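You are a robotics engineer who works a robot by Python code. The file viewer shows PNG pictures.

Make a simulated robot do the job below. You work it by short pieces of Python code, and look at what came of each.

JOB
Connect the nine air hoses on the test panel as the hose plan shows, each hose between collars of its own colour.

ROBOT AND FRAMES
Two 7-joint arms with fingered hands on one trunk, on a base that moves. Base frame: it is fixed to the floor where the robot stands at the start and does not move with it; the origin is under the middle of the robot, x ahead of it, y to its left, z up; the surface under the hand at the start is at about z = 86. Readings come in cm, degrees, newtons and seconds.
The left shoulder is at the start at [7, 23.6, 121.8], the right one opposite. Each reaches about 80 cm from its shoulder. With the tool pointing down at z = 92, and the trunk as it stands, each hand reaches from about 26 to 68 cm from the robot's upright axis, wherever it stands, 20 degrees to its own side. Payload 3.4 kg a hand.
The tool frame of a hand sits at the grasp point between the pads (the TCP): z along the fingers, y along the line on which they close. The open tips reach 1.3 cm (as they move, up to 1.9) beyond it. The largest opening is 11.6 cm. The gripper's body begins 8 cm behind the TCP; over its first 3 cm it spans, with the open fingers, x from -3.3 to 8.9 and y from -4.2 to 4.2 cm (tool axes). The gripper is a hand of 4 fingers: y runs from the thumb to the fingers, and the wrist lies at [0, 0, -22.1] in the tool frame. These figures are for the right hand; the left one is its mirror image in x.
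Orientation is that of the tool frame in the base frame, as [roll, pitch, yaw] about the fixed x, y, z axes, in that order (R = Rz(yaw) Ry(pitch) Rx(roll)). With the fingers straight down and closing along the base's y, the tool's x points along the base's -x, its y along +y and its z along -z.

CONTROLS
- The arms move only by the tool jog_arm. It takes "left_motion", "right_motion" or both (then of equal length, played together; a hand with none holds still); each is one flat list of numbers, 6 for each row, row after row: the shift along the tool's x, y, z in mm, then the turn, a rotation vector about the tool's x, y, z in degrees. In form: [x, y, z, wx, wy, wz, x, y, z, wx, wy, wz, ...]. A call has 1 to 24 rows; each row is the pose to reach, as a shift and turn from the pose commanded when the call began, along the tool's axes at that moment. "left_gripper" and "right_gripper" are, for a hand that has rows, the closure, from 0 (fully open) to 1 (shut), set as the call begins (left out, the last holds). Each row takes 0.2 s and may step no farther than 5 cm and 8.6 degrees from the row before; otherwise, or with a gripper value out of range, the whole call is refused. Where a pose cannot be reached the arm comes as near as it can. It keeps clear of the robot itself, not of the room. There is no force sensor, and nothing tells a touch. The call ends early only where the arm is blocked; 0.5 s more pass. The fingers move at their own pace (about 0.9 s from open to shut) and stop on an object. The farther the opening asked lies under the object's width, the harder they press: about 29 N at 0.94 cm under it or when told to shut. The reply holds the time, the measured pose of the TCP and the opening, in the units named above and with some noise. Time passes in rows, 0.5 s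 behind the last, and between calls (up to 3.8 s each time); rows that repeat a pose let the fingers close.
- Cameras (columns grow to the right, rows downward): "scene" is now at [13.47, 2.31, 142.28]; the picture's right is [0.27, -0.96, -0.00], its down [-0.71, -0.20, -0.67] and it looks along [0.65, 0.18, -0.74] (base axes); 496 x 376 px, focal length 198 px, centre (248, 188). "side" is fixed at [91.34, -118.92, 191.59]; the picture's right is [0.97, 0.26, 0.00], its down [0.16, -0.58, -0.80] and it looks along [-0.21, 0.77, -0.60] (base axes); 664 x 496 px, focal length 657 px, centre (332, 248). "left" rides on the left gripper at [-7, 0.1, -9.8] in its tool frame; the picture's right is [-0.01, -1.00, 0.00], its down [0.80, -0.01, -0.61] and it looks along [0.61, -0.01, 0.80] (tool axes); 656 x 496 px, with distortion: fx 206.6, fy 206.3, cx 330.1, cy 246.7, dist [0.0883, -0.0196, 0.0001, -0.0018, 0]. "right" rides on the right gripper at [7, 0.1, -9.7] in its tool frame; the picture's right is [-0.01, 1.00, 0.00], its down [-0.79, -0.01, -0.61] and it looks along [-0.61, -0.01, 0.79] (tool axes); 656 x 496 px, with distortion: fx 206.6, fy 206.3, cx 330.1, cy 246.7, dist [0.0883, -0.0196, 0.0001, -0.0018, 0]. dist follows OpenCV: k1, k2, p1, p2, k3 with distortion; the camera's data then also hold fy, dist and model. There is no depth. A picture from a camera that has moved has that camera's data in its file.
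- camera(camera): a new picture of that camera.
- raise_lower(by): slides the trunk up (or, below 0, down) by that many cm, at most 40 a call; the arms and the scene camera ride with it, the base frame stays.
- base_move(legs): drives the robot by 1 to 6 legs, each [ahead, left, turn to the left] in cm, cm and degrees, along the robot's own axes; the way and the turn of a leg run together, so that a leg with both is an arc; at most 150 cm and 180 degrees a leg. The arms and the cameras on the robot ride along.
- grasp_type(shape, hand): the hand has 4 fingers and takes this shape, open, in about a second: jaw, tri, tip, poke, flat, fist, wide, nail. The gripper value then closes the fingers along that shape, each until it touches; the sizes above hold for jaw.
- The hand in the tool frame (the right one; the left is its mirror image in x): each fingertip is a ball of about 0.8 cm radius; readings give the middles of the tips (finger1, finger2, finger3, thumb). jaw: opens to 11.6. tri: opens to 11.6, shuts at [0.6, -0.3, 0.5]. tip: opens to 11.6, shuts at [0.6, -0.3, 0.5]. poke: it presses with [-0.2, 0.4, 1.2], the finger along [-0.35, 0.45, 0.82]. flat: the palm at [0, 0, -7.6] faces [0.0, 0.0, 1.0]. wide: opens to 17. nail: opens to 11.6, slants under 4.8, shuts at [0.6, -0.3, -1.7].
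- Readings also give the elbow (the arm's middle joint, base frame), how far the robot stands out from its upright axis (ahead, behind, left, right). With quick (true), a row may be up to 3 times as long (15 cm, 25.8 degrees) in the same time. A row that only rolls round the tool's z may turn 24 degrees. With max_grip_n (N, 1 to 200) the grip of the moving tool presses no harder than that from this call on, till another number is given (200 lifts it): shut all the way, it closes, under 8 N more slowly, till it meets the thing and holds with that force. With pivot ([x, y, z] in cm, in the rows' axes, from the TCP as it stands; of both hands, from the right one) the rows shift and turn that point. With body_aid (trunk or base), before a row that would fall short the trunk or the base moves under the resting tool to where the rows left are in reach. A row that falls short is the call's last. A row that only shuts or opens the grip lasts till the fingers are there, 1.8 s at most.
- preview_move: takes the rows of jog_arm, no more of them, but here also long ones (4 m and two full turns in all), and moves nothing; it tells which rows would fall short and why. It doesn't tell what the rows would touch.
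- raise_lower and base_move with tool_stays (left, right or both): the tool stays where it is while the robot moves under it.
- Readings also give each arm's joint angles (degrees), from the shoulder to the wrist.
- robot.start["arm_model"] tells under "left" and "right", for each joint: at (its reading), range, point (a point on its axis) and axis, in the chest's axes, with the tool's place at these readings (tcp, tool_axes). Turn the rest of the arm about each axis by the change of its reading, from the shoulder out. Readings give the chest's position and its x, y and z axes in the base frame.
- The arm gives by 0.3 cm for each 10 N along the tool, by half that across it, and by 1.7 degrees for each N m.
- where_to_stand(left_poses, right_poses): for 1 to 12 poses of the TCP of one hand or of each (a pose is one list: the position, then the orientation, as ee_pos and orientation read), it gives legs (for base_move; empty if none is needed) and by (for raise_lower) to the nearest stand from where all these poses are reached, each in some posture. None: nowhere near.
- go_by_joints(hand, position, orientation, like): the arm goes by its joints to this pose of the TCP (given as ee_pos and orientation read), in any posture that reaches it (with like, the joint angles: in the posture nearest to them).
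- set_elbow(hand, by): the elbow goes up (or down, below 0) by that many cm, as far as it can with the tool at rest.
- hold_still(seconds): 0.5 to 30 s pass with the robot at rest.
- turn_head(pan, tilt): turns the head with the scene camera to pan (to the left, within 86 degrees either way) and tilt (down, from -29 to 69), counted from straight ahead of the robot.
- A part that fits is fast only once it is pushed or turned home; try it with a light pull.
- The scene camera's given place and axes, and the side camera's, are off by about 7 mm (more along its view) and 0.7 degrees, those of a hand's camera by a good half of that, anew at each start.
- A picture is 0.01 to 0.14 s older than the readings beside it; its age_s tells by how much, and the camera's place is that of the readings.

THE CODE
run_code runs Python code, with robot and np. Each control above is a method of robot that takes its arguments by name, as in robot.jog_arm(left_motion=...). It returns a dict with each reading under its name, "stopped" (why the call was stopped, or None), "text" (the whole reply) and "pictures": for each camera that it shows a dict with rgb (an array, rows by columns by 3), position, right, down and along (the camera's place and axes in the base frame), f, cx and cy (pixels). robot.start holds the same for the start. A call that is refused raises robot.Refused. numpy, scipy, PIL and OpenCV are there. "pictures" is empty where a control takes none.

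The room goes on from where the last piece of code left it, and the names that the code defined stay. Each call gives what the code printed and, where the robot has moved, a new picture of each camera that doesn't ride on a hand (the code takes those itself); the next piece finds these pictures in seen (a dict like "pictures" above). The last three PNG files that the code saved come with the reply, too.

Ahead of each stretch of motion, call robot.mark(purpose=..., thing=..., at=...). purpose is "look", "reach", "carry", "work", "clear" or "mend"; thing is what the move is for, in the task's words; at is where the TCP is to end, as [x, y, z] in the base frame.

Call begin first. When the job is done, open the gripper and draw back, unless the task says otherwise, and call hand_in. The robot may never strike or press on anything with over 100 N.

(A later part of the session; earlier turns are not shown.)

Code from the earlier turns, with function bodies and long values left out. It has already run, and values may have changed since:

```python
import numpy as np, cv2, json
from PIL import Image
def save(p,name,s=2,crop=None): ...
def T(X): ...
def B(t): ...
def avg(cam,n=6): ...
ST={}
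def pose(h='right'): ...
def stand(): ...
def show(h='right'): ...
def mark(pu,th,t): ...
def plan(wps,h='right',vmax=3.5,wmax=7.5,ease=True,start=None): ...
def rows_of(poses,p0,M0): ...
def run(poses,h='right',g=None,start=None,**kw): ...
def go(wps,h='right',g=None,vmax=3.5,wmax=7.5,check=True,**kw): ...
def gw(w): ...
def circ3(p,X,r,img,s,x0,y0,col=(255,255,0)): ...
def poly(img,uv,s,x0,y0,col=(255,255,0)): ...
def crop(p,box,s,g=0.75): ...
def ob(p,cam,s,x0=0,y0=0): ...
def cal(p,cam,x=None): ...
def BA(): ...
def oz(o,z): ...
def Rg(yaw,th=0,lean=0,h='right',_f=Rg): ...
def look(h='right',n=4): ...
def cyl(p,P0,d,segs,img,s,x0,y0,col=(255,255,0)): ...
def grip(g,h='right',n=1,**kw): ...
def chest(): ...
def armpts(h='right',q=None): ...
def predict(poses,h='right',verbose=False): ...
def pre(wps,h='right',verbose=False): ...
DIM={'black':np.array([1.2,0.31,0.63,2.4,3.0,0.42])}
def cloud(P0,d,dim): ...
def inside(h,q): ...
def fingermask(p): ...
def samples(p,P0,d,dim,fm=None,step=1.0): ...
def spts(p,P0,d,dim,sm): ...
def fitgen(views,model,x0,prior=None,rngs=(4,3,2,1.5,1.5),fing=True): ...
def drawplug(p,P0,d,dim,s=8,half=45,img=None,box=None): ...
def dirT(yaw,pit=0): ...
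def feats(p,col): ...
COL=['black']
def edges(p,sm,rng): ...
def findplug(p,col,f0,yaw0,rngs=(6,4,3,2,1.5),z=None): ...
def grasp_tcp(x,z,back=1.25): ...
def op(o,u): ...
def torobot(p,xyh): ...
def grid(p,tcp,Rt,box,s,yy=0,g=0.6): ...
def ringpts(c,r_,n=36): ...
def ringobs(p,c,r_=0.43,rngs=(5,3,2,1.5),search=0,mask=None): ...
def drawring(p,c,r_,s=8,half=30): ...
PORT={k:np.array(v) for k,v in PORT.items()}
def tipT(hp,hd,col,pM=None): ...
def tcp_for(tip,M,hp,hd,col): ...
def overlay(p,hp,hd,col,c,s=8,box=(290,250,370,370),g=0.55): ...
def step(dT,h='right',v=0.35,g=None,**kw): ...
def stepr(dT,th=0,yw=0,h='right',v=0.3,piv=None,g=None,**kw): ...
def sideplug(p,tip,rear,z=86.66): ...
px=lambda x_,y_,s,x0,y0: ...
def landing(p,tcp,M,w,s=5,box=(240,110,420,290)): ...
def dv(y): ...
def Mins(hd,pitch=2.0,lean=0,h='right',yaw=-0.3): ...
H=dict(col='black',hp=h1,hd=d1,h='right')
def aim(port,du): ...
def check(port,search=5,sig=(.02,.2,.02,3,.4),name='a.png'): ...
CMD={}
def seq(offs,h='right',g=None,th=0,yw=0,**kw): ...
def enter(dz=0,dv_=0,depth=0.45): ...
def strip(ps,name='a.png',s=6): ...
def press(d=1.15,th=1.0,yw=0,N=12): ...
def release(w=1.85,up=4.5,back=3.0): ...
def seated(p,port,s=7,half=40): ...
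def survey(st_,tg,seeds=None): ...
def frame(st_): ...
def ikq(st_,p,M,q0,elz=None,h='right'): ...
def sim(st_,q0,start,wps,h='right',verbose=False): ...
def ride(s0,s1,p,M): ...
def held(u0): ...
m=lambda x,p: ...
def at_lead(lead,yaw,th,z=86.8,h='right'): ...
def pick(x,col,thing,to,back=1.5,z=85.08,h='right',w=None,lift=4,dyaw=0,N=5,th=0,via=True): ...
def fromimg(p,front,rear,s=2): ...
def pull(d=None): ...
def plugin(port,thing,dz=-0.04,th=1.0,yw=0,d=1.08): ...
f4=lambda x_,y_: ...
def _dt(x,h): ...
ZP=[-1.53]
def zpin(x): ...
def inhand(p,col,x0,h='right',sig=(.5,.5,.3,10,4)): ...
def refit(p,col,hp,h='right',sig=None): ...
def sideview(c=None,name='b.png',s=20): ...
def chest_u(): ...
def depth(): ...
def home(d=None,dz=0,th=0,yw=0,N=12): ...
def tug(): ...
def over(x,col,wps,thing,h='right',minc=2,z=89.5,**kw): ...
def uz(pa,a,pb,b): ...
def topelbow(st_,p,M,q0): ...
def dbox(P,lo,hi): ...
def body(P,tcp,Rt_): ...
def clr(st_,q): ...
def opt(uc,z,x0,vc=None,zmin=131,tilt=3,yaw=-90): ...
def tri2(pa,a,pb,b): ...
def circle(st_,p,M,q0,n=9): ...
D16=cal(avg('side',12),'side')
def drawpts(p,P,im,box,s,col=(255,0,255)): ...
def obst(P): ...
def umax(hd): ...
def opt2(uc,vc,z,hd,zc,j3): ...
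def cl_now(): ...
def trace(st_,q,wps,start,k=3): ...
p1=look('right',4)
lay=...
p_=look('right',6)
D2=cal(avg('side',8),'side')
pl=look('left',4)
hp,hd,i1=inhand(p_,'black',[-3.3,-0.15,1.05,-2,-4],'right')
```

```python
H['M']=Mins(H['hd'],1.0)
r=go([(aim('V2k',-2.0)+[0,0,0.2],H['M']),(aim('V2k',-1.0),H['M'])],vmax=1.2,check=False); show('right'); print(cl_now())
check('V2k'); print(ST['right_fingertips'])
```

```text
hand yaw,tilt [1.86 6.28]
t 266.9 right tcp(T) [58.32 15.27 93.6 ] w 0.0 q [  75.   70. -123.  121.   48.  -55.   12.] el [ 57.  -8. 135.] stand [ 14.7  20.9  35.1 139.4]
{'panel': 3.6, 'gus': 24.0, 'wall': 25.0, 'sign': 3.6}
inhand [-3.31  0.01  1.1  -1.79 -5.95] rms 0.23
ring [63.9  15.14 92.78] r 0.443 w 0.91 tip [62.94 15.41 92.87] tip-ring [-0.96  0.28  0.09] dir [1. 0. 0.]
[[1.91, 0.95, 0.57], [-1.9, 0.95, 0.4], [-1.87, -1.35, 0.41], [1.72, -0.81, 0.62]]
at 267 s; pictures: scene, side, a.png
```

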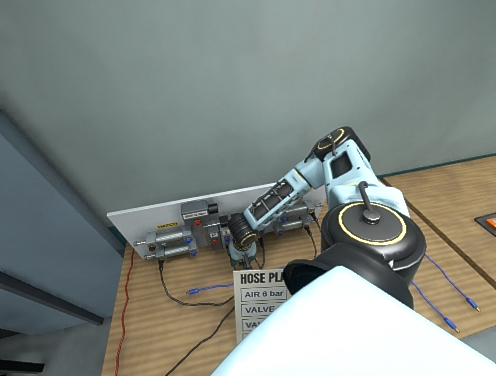

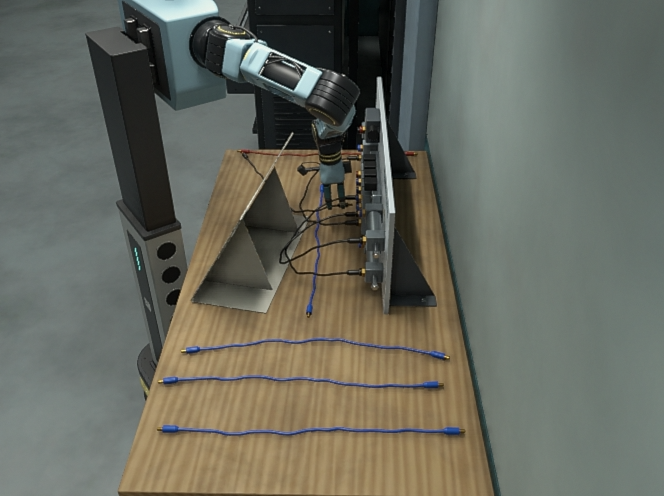

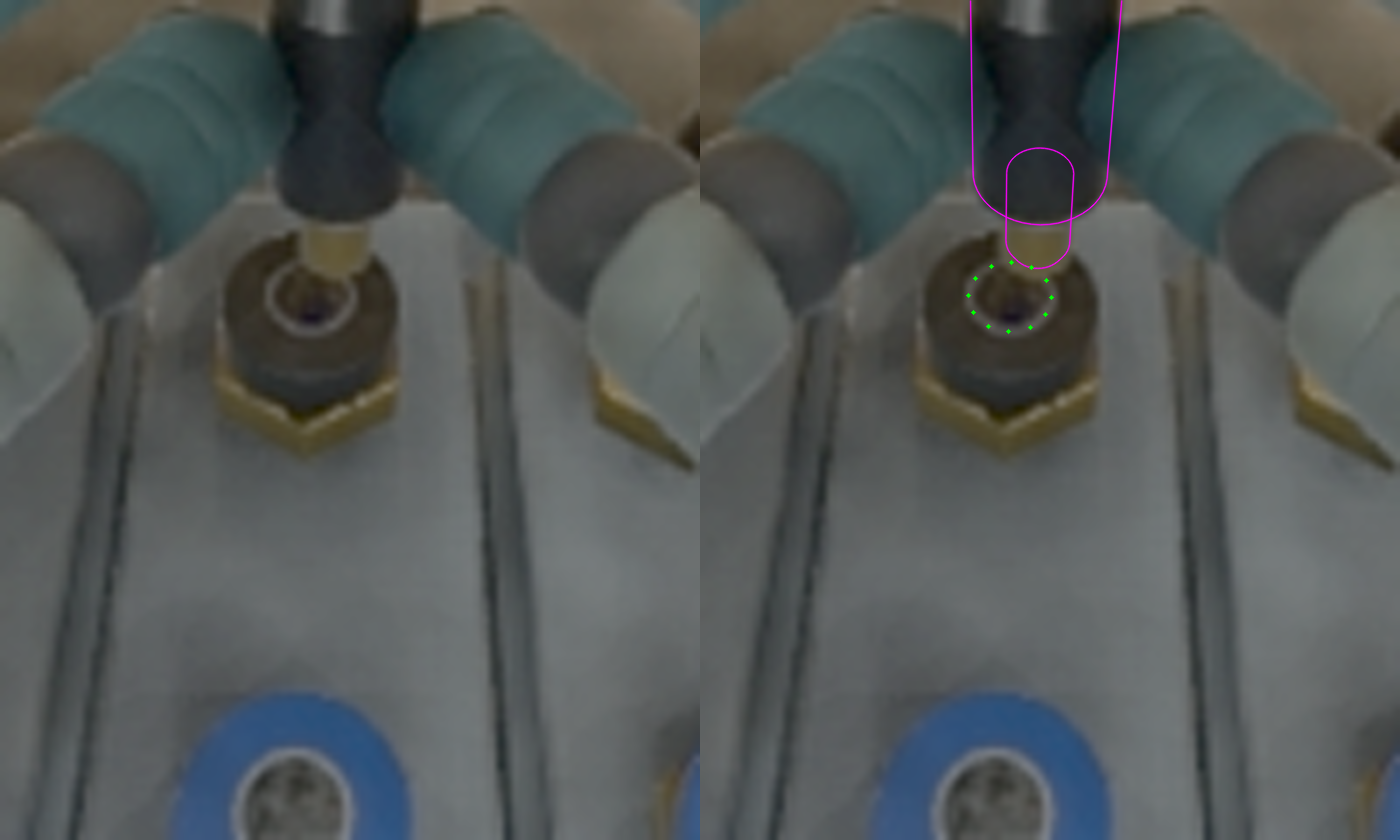

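```python
H['cu']=chest_u()
mark('work','black hose V2-HATCH: plug into valve 2 black collar',aim('V2k',1.2))
enter(dz=-0.02,dv_=0.04,depth=0.55); print(depth(),chest_u()-H['cu'])
BJ=(285,215,375,320)
Image.fromarray(np.hstack([crop(p_,BJ,7,0.45) for p_ in (H['view'],H['v1'])])).save('a.png'); print(ST['right_fingertips'])
```

```text
lag [ 0.27 -0.15  0.03] sum [ 0.27 -0.15  0.03] rot [-0.01 -0.   -0.1 ] tcp [59.57 15.18 93.46]
0.28342381157910523 -0.13058224283641273
[[1.91, 0.95, 0.57], [-1.9, 0.95, 0.4], [-1.87, -1.35, 0.41], [1.72, -0.81, 0.62]]
at 268 s; pictures: scene, side, a.png
```

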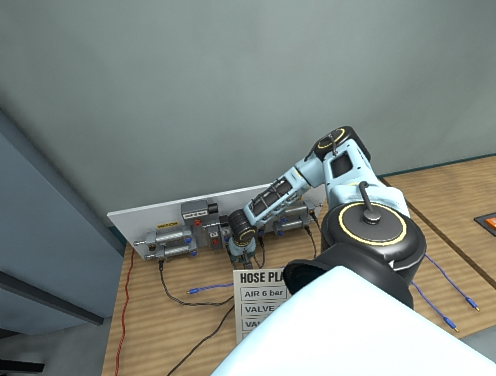

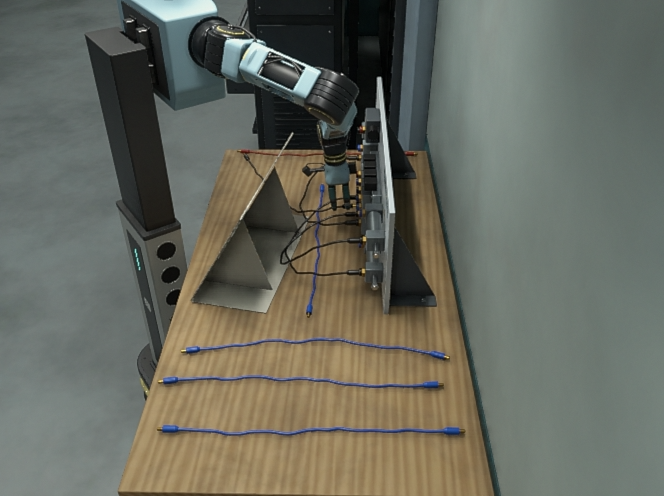

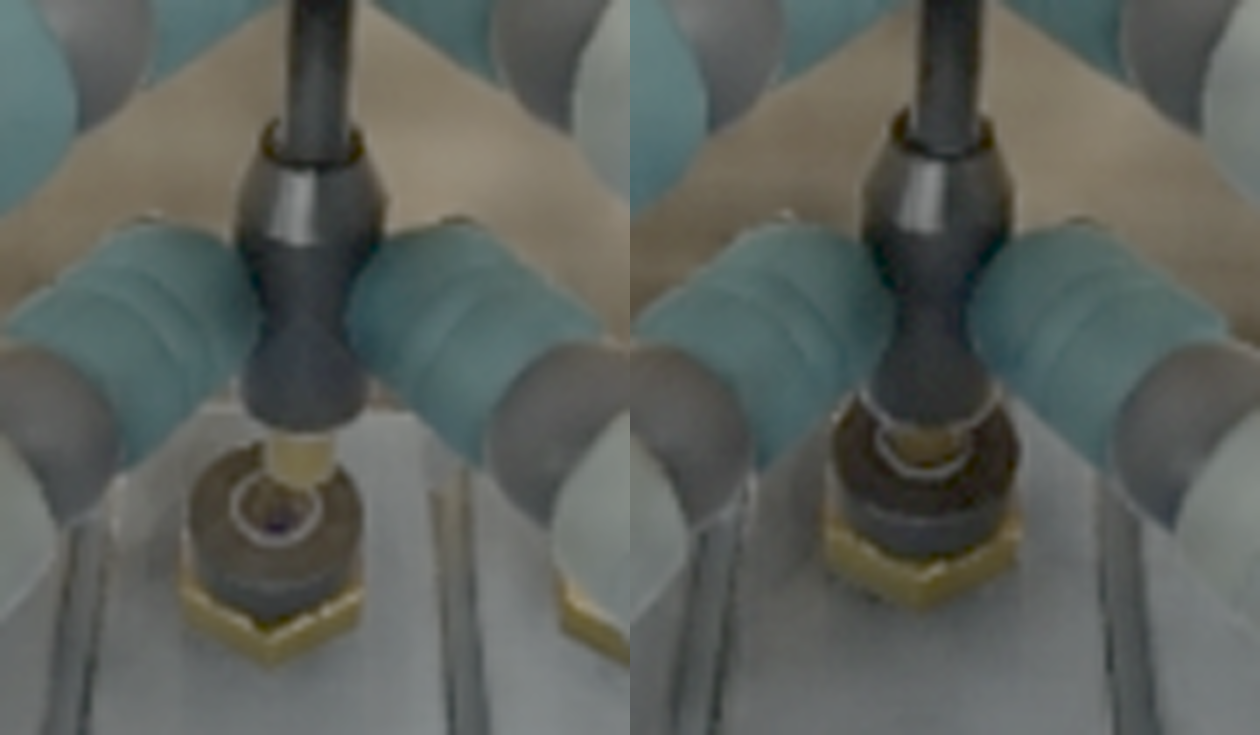

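```python
seq([[0.02,-0.08,-0.02],[0.12,-0.08,-0.04],[0.25,-0.08,-0.05]],'right'); print(depth(),chest_u()-H['cu'])
v0=H['v1']; H['v1']=look('right')
Image.fromarray(np.hstack([crop(p_,BJ,7,0.45) for p_ in (v0,H['v1'])])).save('a.png'); print(ST['right_fingertips'])
```

```text
lag [ 0.09 -0.07 -0.04] sum [ 0.35 -0.21 -0.01] rot [-0.   0.1 -0. ] tcp [59.73 15.17 93.45]
0.4445995684231363 -0.14750022534105867
[[1.91, 0.95, 0.57], [-1.9, 0.95, 0.4], [-1.87, -1.35, 0.41], [1.72, -0.81, 0.62]]
at 269 s; pictures: scene, side, a.png
```

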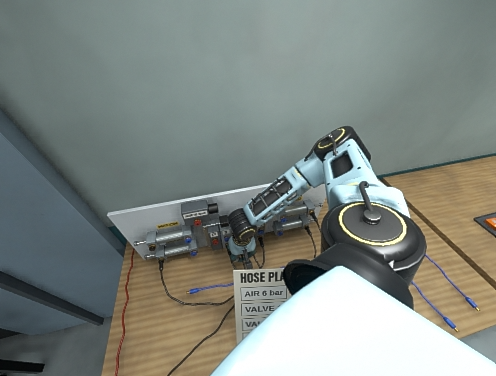

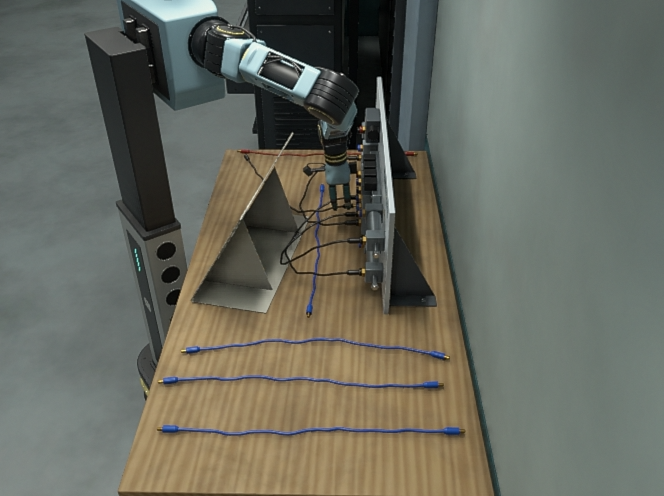

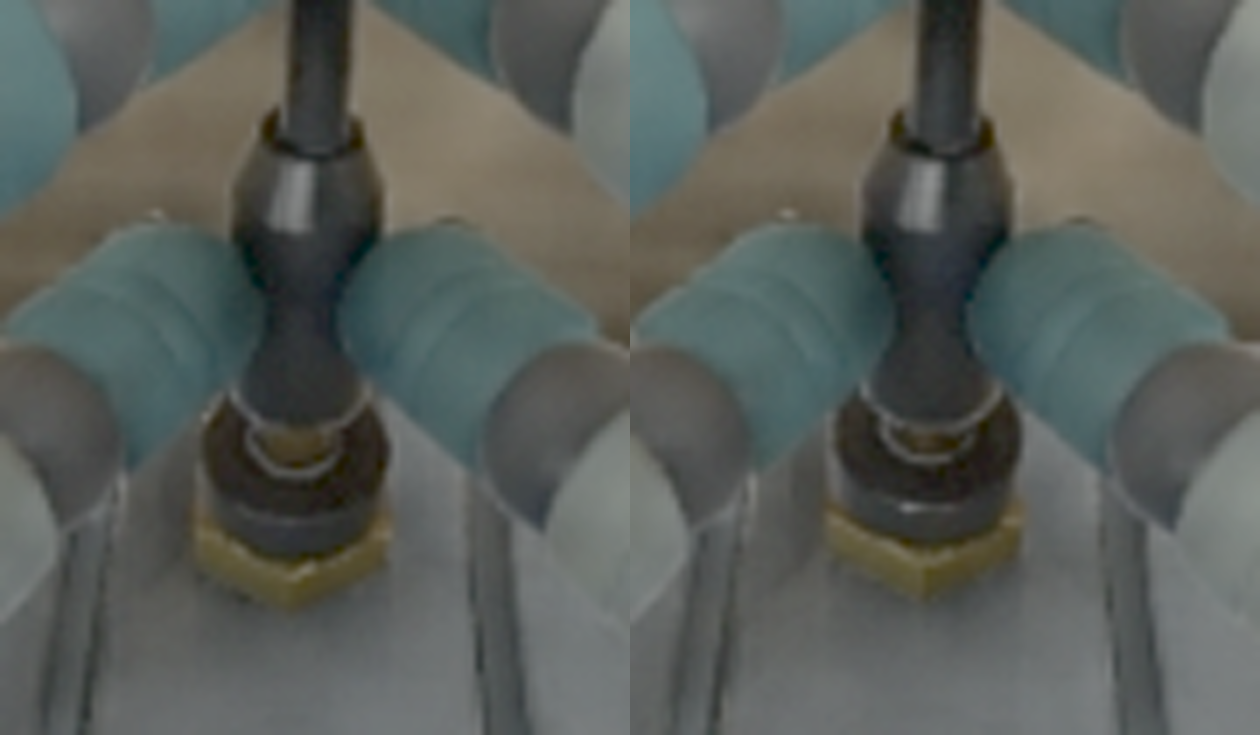

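```python
seq([[0.15,-0.02,-0.04],[0.33,-0.03,-0.08]],'right'); print(depth(),chest_u()-H['cu'])
v0=look('right')
mark('mend','black hose V2-HATCH: take the slipping plug deeper between the fingertips',T(pose('right')[0])+[0,0,-0.9])
grip(gw(1.9),'right',max_grip_n=5); H['v1']=look('right'); show('right'); print(ST['right_fingertips'])
BJ=(275,170,385,320)
Image.fromarray(np.hstack([crop(p_,BJ,6,0.45) for p_ in (v0,H['v1'])])).save('a.png')
Image.fromarray(crop(cal(avg('side',6),'side'),(310,180,380,235),16,0.6)).save('b.png')
```

```text
lag [ 0.17  0.09 -0.02] sum [ 0.52 -0.12 -0.03] rot [-0.1 -0.  -0. ] tcp [59.9  15.05 93.39]
0.6089429039048682 -0.2399895305713624
t 271.3 right tcp(T) [60.41 14.95 93.21] w 2.01 q [  75.   70. -123.  117.   52.  -53.    7.] el [ 58.  -8. 135.] stand [ 14.7  20.9  35.1 139.3]
[[1.96, 1.77, 0.41], [-1.88, 1.81, 0.46], [-1.9, -1.85, 0.43], [1.97, -1.75, 0.38]]
at 271 s; pictures: scene, side, a.png, b.png
```

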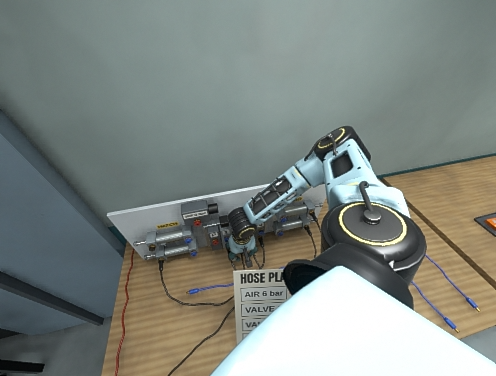

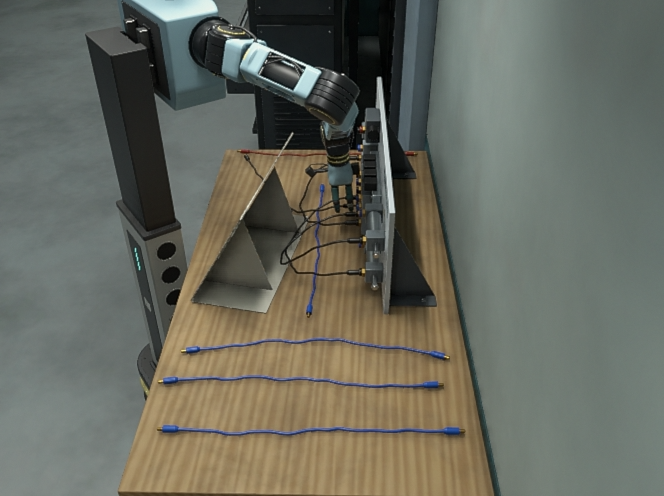

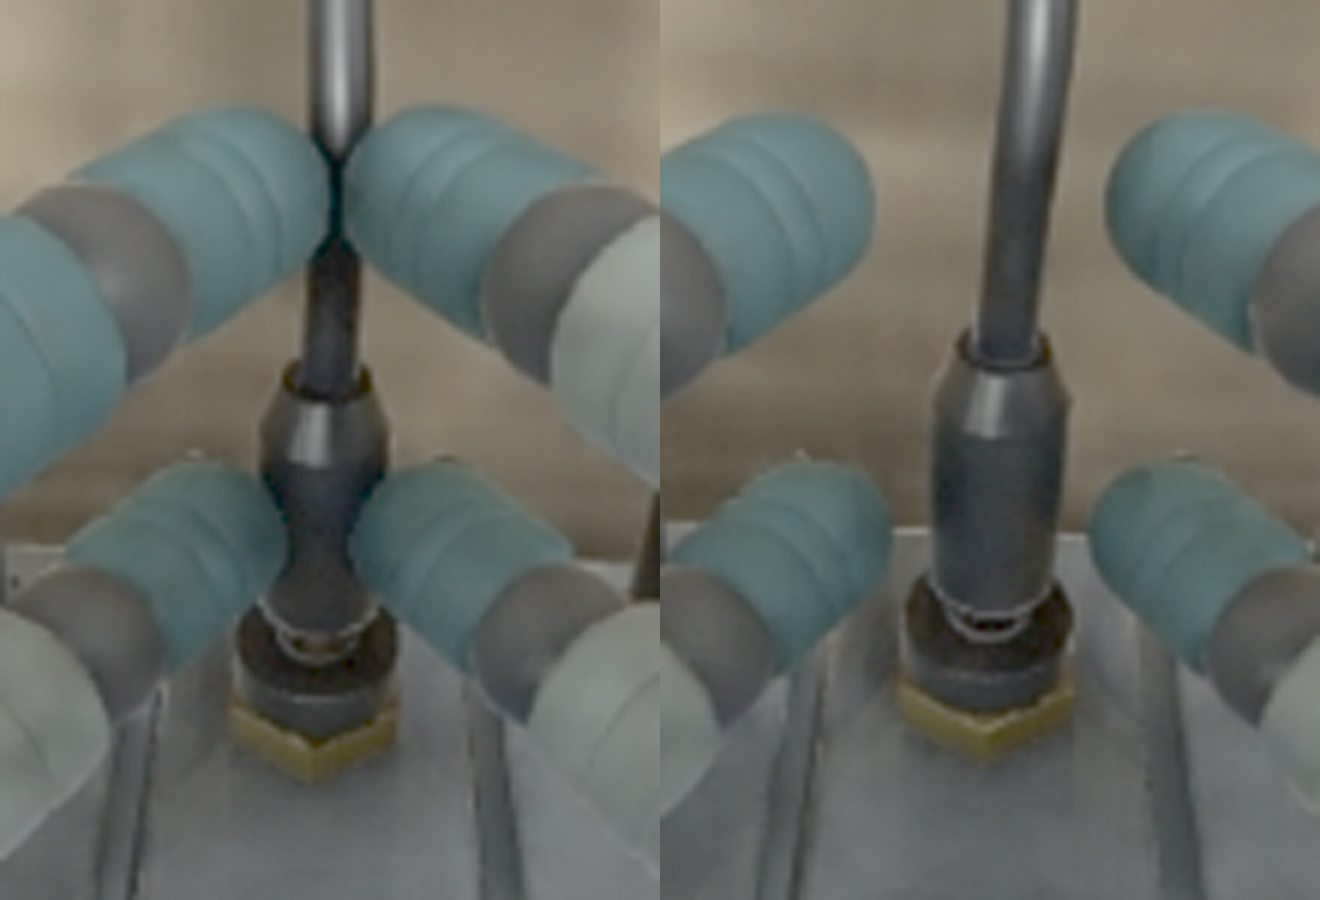

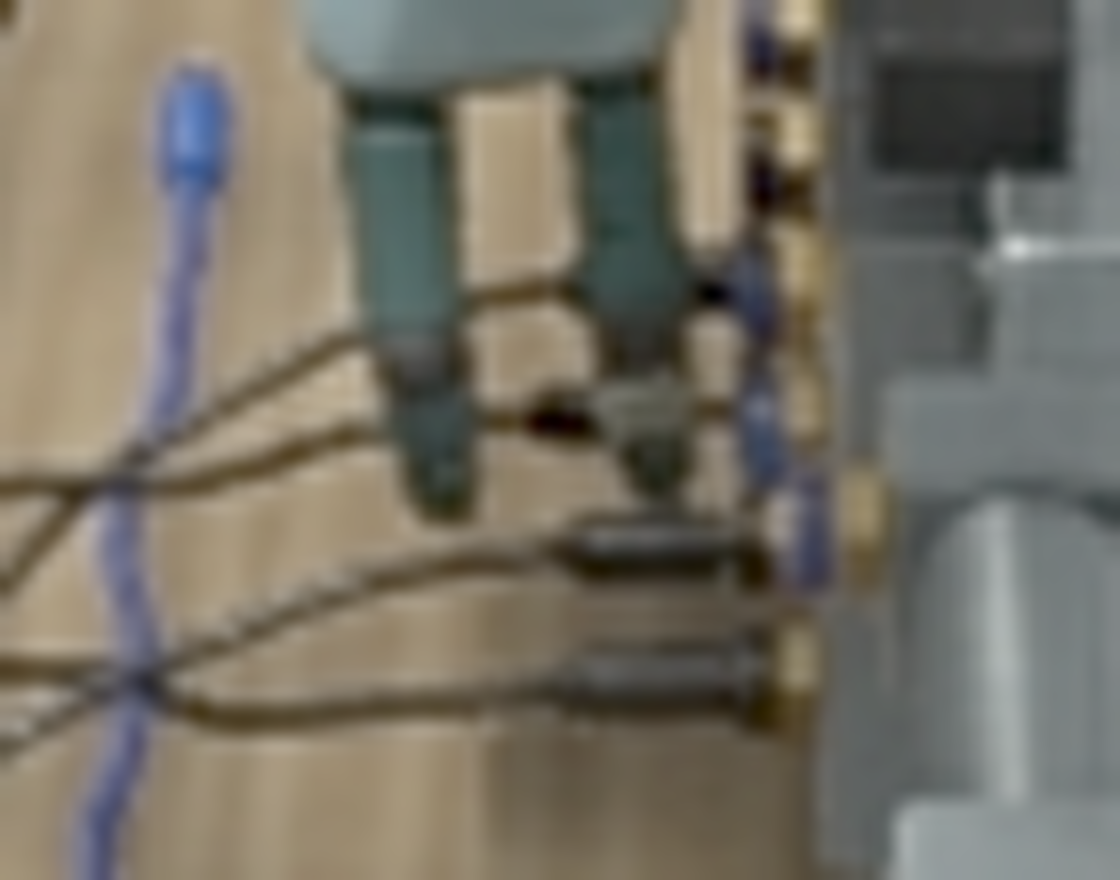

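```python
def incollar(p,port,col,c=None,x0=(0.5,0,2)):
    COL[0]=col
    if c is None: c=PORT[port]
    def m(x,p):
        y,t=np.radians(x[1:3]); d=np.array([np.cos(y)*np.cos(t),np.sin(y)*np.cos(t),np.sin(t)]); return B(c+[0,x[3],x[4]]-(1.21-x[0])*d),B(d),DIM[col]
    x0=np.r_[x0,0,0]
    x,sd,e=fitgen([p],m,x0,prior=lambda x:np.r_[(x-x0)/np.array([.5,10,8,.02,.01])],rngs=(4,3,2,1.5,1.5)); print('incollar depth,yaw,pitch',x,'rms',round(e,2))
    return x,[T(a) for a in m(x,p)[:2]],drawplug(p,*m(x,p),s=8,half=40)
p=look('right',6)
c,r_,uv,w=ringobs(p,H['c'],0.44,rngs=(1.5,1.5),search=0,mask=lambda q:q[:,1]>272); print(c,w)
x,(f_,d_),im=incollar(p,'V2k','black',c=c); print(f_,d_); Image.fromarray(im).save('a.png')
p0,M0=pose('right'); print('tips line',T(p0+M0@[-1.9,0,0.5]),T(p0+M0@[1.9,0,0.5]))
```

```text
[63.9  15.25 92.76] 0.37262625020134293
incollar depth,yaw,pitch [ 0.59 -0.27  3.27  0.04 -0.01] rms 0.45
[63.28 15.3  92.71] [ 1.   -0.    0.06]
tips line [62.35 15.02 92.92] [58.58 14.88 92.51]
at 271 s; pictures: a.png
```

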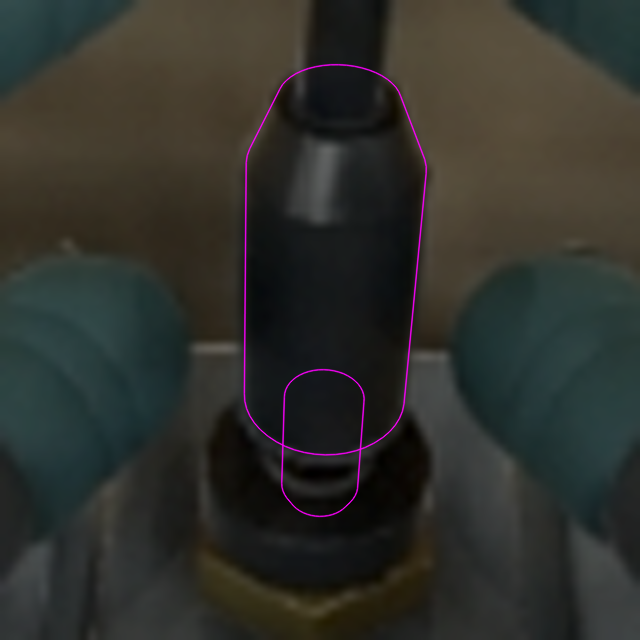

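```python
M=Rg(-0.3,5.0); lead=np.array([61.8,15.3,92.58]); tc=lead-T(M@np.array([-1.9,0,0.5]))
go([(tc,M)],vmax=0.35,wmax=2,check=False); print(T(pose('right')[0])-tc)
a_=look('right'); grip(1.0,'right',max_grip_n=5); b_=look('right',6); print(ST['right_fingertips'])
x,(f_,d_),im=incollar(b_,'V2k','black',c=c); p0,M0=pose('right'); hp=M0.T@(B(f_)-p0); hd=M0.T@B(d_); print(hp,hd)
Image.fromarray(np.hstack([crop(p_,BJ,6,0.45) for p_ in (a_,b_)])).save('a.png')
```

```text
[ 0.03 -0.   -0.02]
[[1.91, 0.99, 0.67], [-1.97, 1.17, 0.39], [-1.94, -1.39, 0.55], [1.77, -0.87, 0.59]]
incollar depth,yaw,pitch [ 0.08 -2.03 -7.05 -0.03 -0.01] rms 0.42
[-2.88 -0.04  0.3 ] [-0.98 -0.02  0.21]
at 274 s; pictures: scene, side, a.png
```

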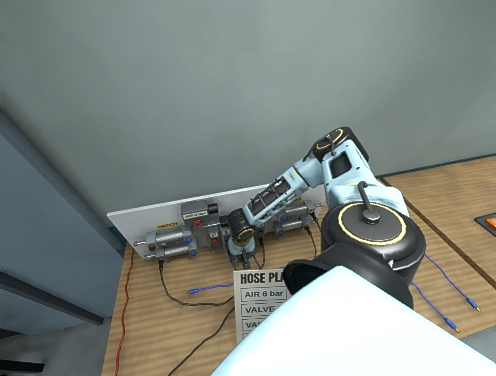

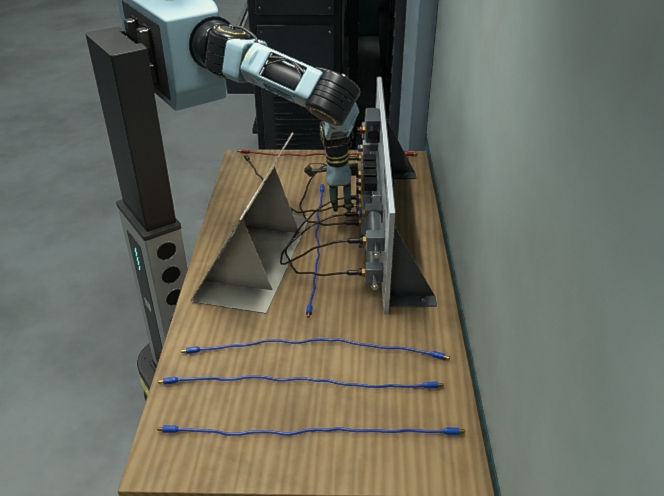

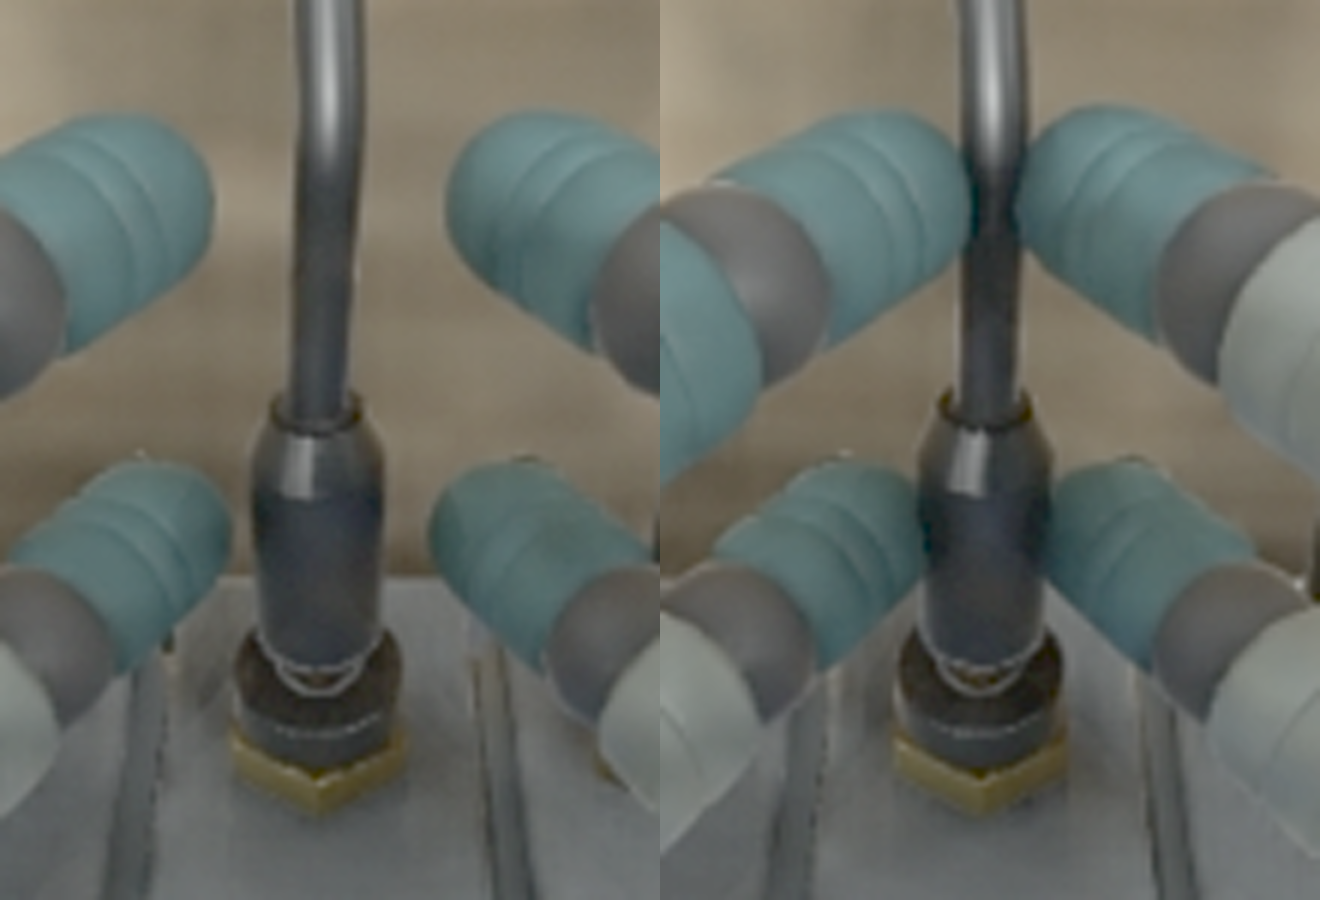

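```python
H['hp']=np.array([-3.4,0,0.5,0,-1.7]); H['hd']=_dt(H['hp'],'right'); H['c']=c; print(depth())
H['cu']=chest_u(); CMD['lag']=np.zeros(3)
mark('work','black hose V2-HATCH: plug into valve 2 black collar',T(pose('right')[0])+[0.65,0,0])
home(dz=0.03,th=-1.0)
Image.fromarray(np.hstack([crop(p_,BJ,6,0.45) for p_ in (b_,H['v2'])])).save('a.png')
Image.fromarray(crop(cal(avg('side',6),'side'),(310,180,380,235),16,0.6)).save('b.png')
```

```text
0.6159536197125632
lag [ 0.6   0.03 -0.09] sum [ 0.6   0.03 -0.09] rot [0.1 0.5 0.1] tcp [60.31 15.31 93.1 ]
depth 1.05 trunk -0.28
at 276 s; pictures: scene, side, a.png, b.png
```

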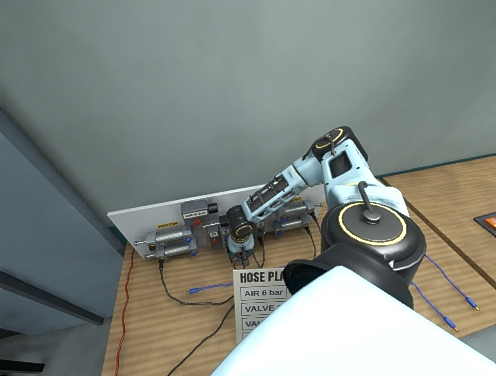

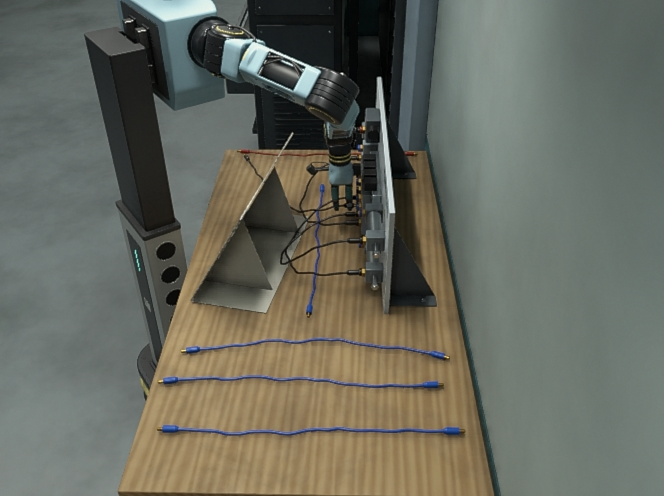

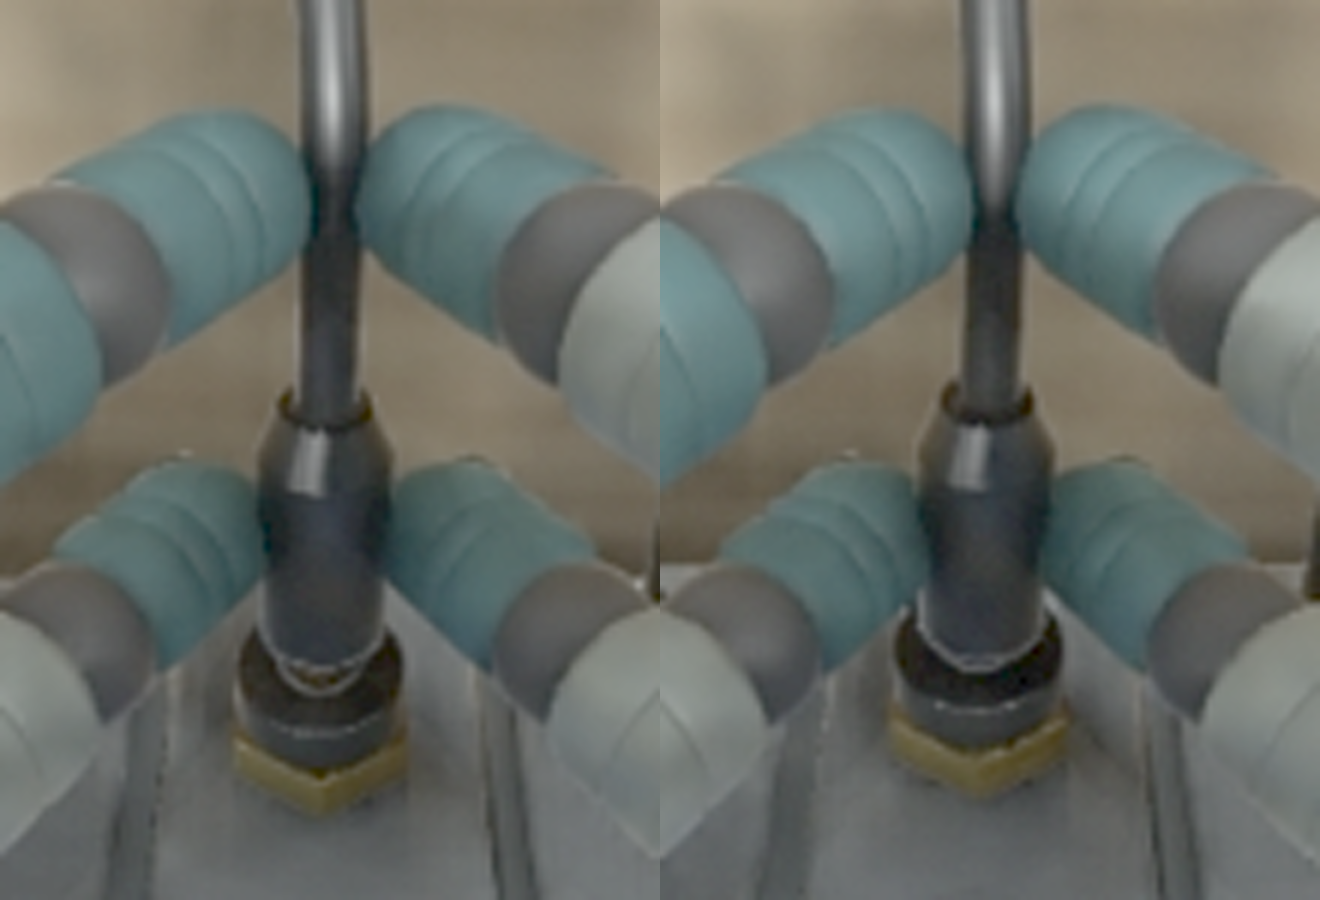

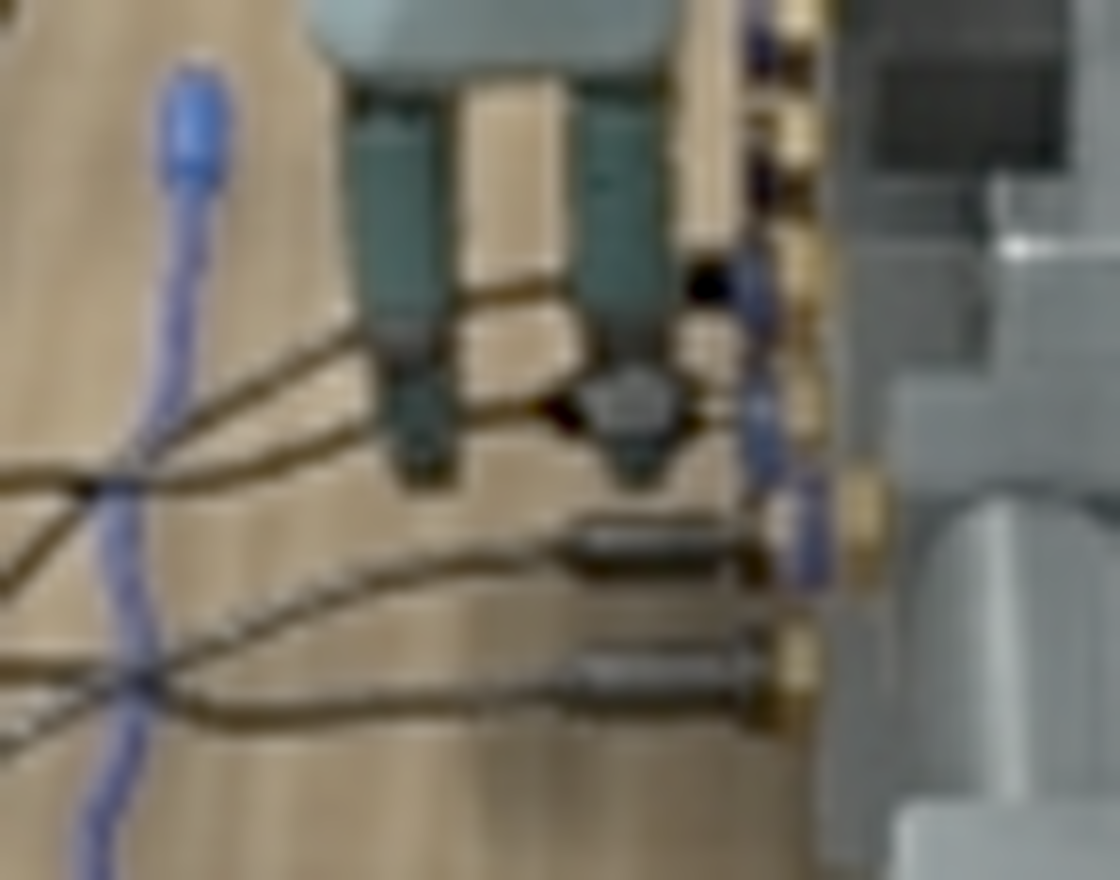

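```python
v0=H['v2']
seq([[0.15,0,0],[0.32,0,0],[0.48,0,0]],'right'); print('depth',round(depth(),2),'trunk',round(chest_u()-H['cu'],2)); H['v2']=look('right')
Image.fromarray(np.hstack([crop(p_,BJ,6,0.45) for p_ in (v0,H['v2'])])).save('a.png')
Image.fromarray(crop(cal(avg('side',6),'side'),(310,180,380,235),16,0.6)).save('b.png')
```

```text
lag [ 0.19  0.09 -0.11] sum [ 0.8   0.12 -0.2 ] rot [0. 0. 0.] tcp [60.6  15.21 93.21]
depth 1.33 trunk -0.32
at 277 s; pictures: scene, side, a.png, b.png
```

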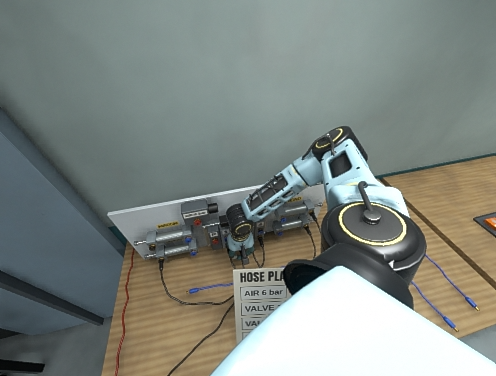

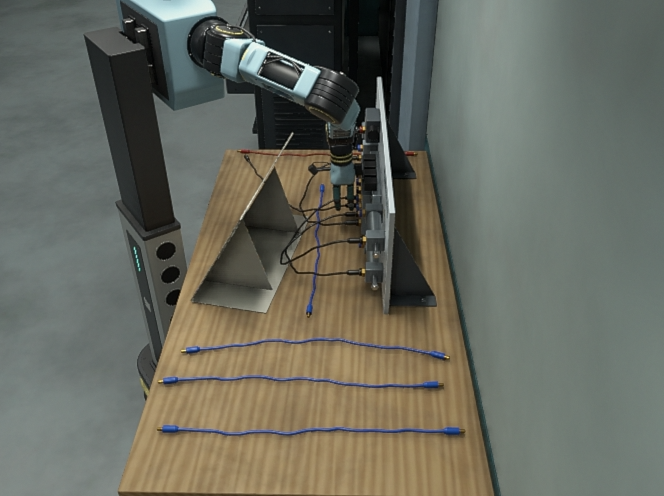

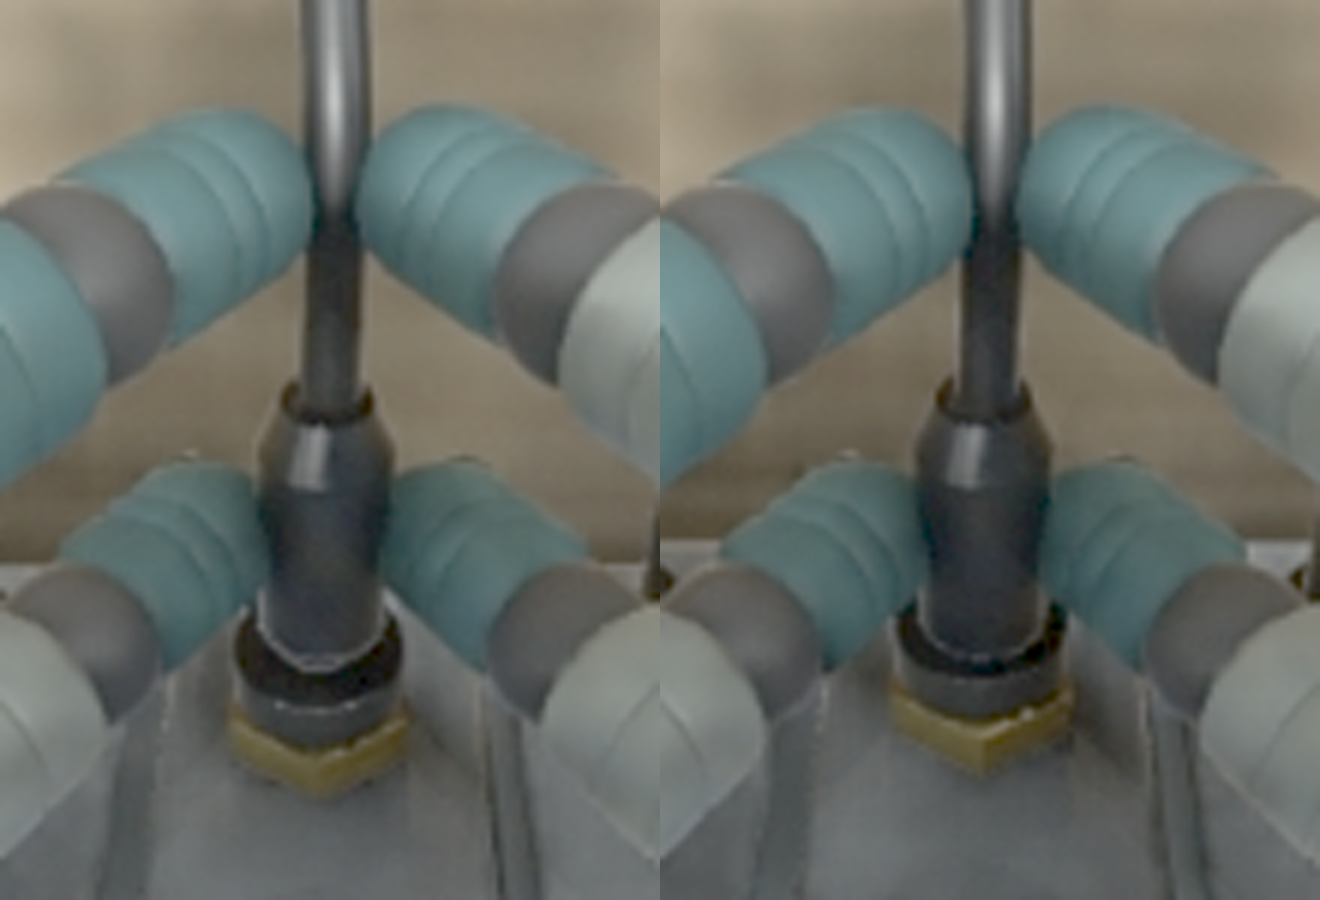

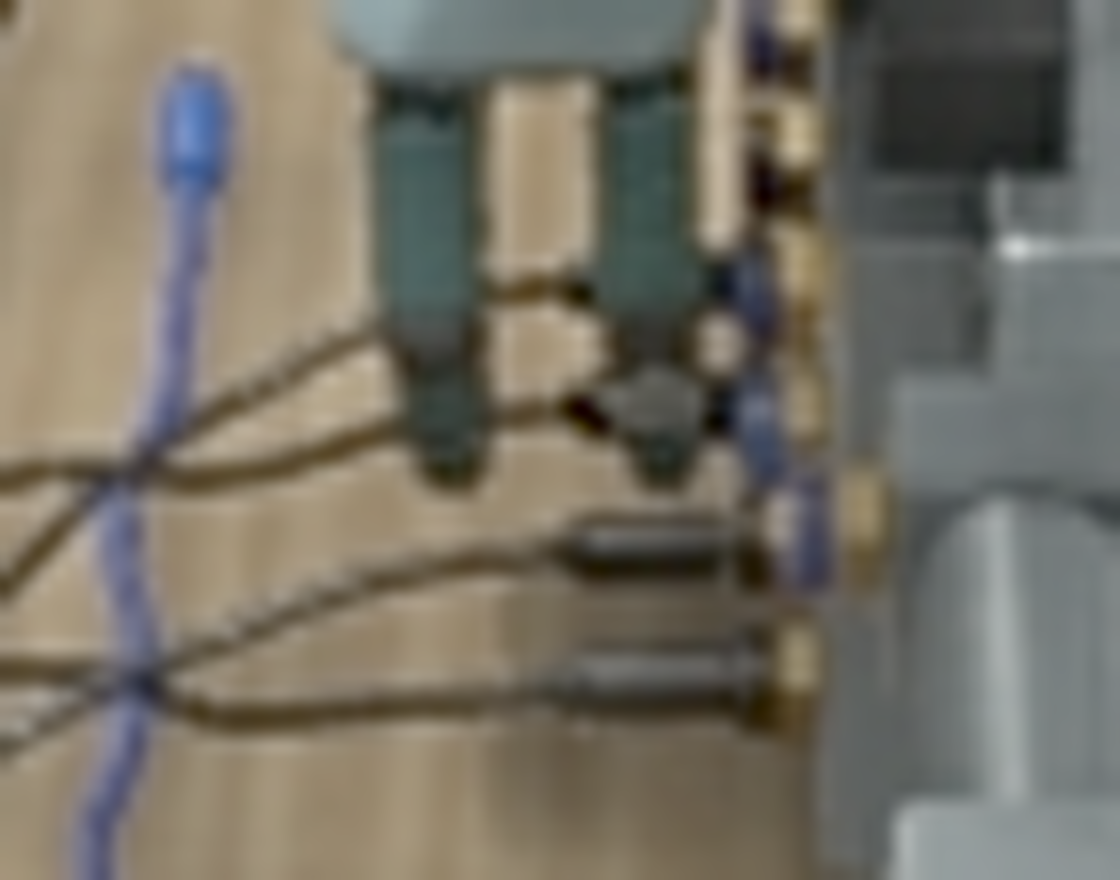

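```python
ok=tug(); print(ok)
if ok:
    mark('clear','black hose V2-HATCH',T(pose('right')[0])+[-2,0,4.5]); release(w=1.85,back=2.0)
    Image.fromarray(np.hstack([crop(H['v3'],BJ,6,0.45)[:840],cv2.resize(seated(H['v4'],'V2k'),(840,840))])).save('a.png')
ZP[0]=-1.53
D16=cal(avg('side',10),'side'); Image.fromarray(crop(D16,(220,140,290,185),16,0.7)).save('b.png'); show('right')
```

```text
lag [-0.92 -0.14  0.12] sum [-0.12 -0.02 -0.08] rot [-0.  -0.5  0. ] tcp [60.4  15.36 93.09]
gave 0.2 trunk 0.12
True
t 279.8 right tcp(T) [58.3  15.43 97.48] w 1.97 q [  78.   75. -119.  126.   56.  -61.    8.] el [ 56. -11. 136.] stand [ 14.7  20.9  35.1 139.3]
at 280 s; pictures: scene, side, a.png, b.png
```

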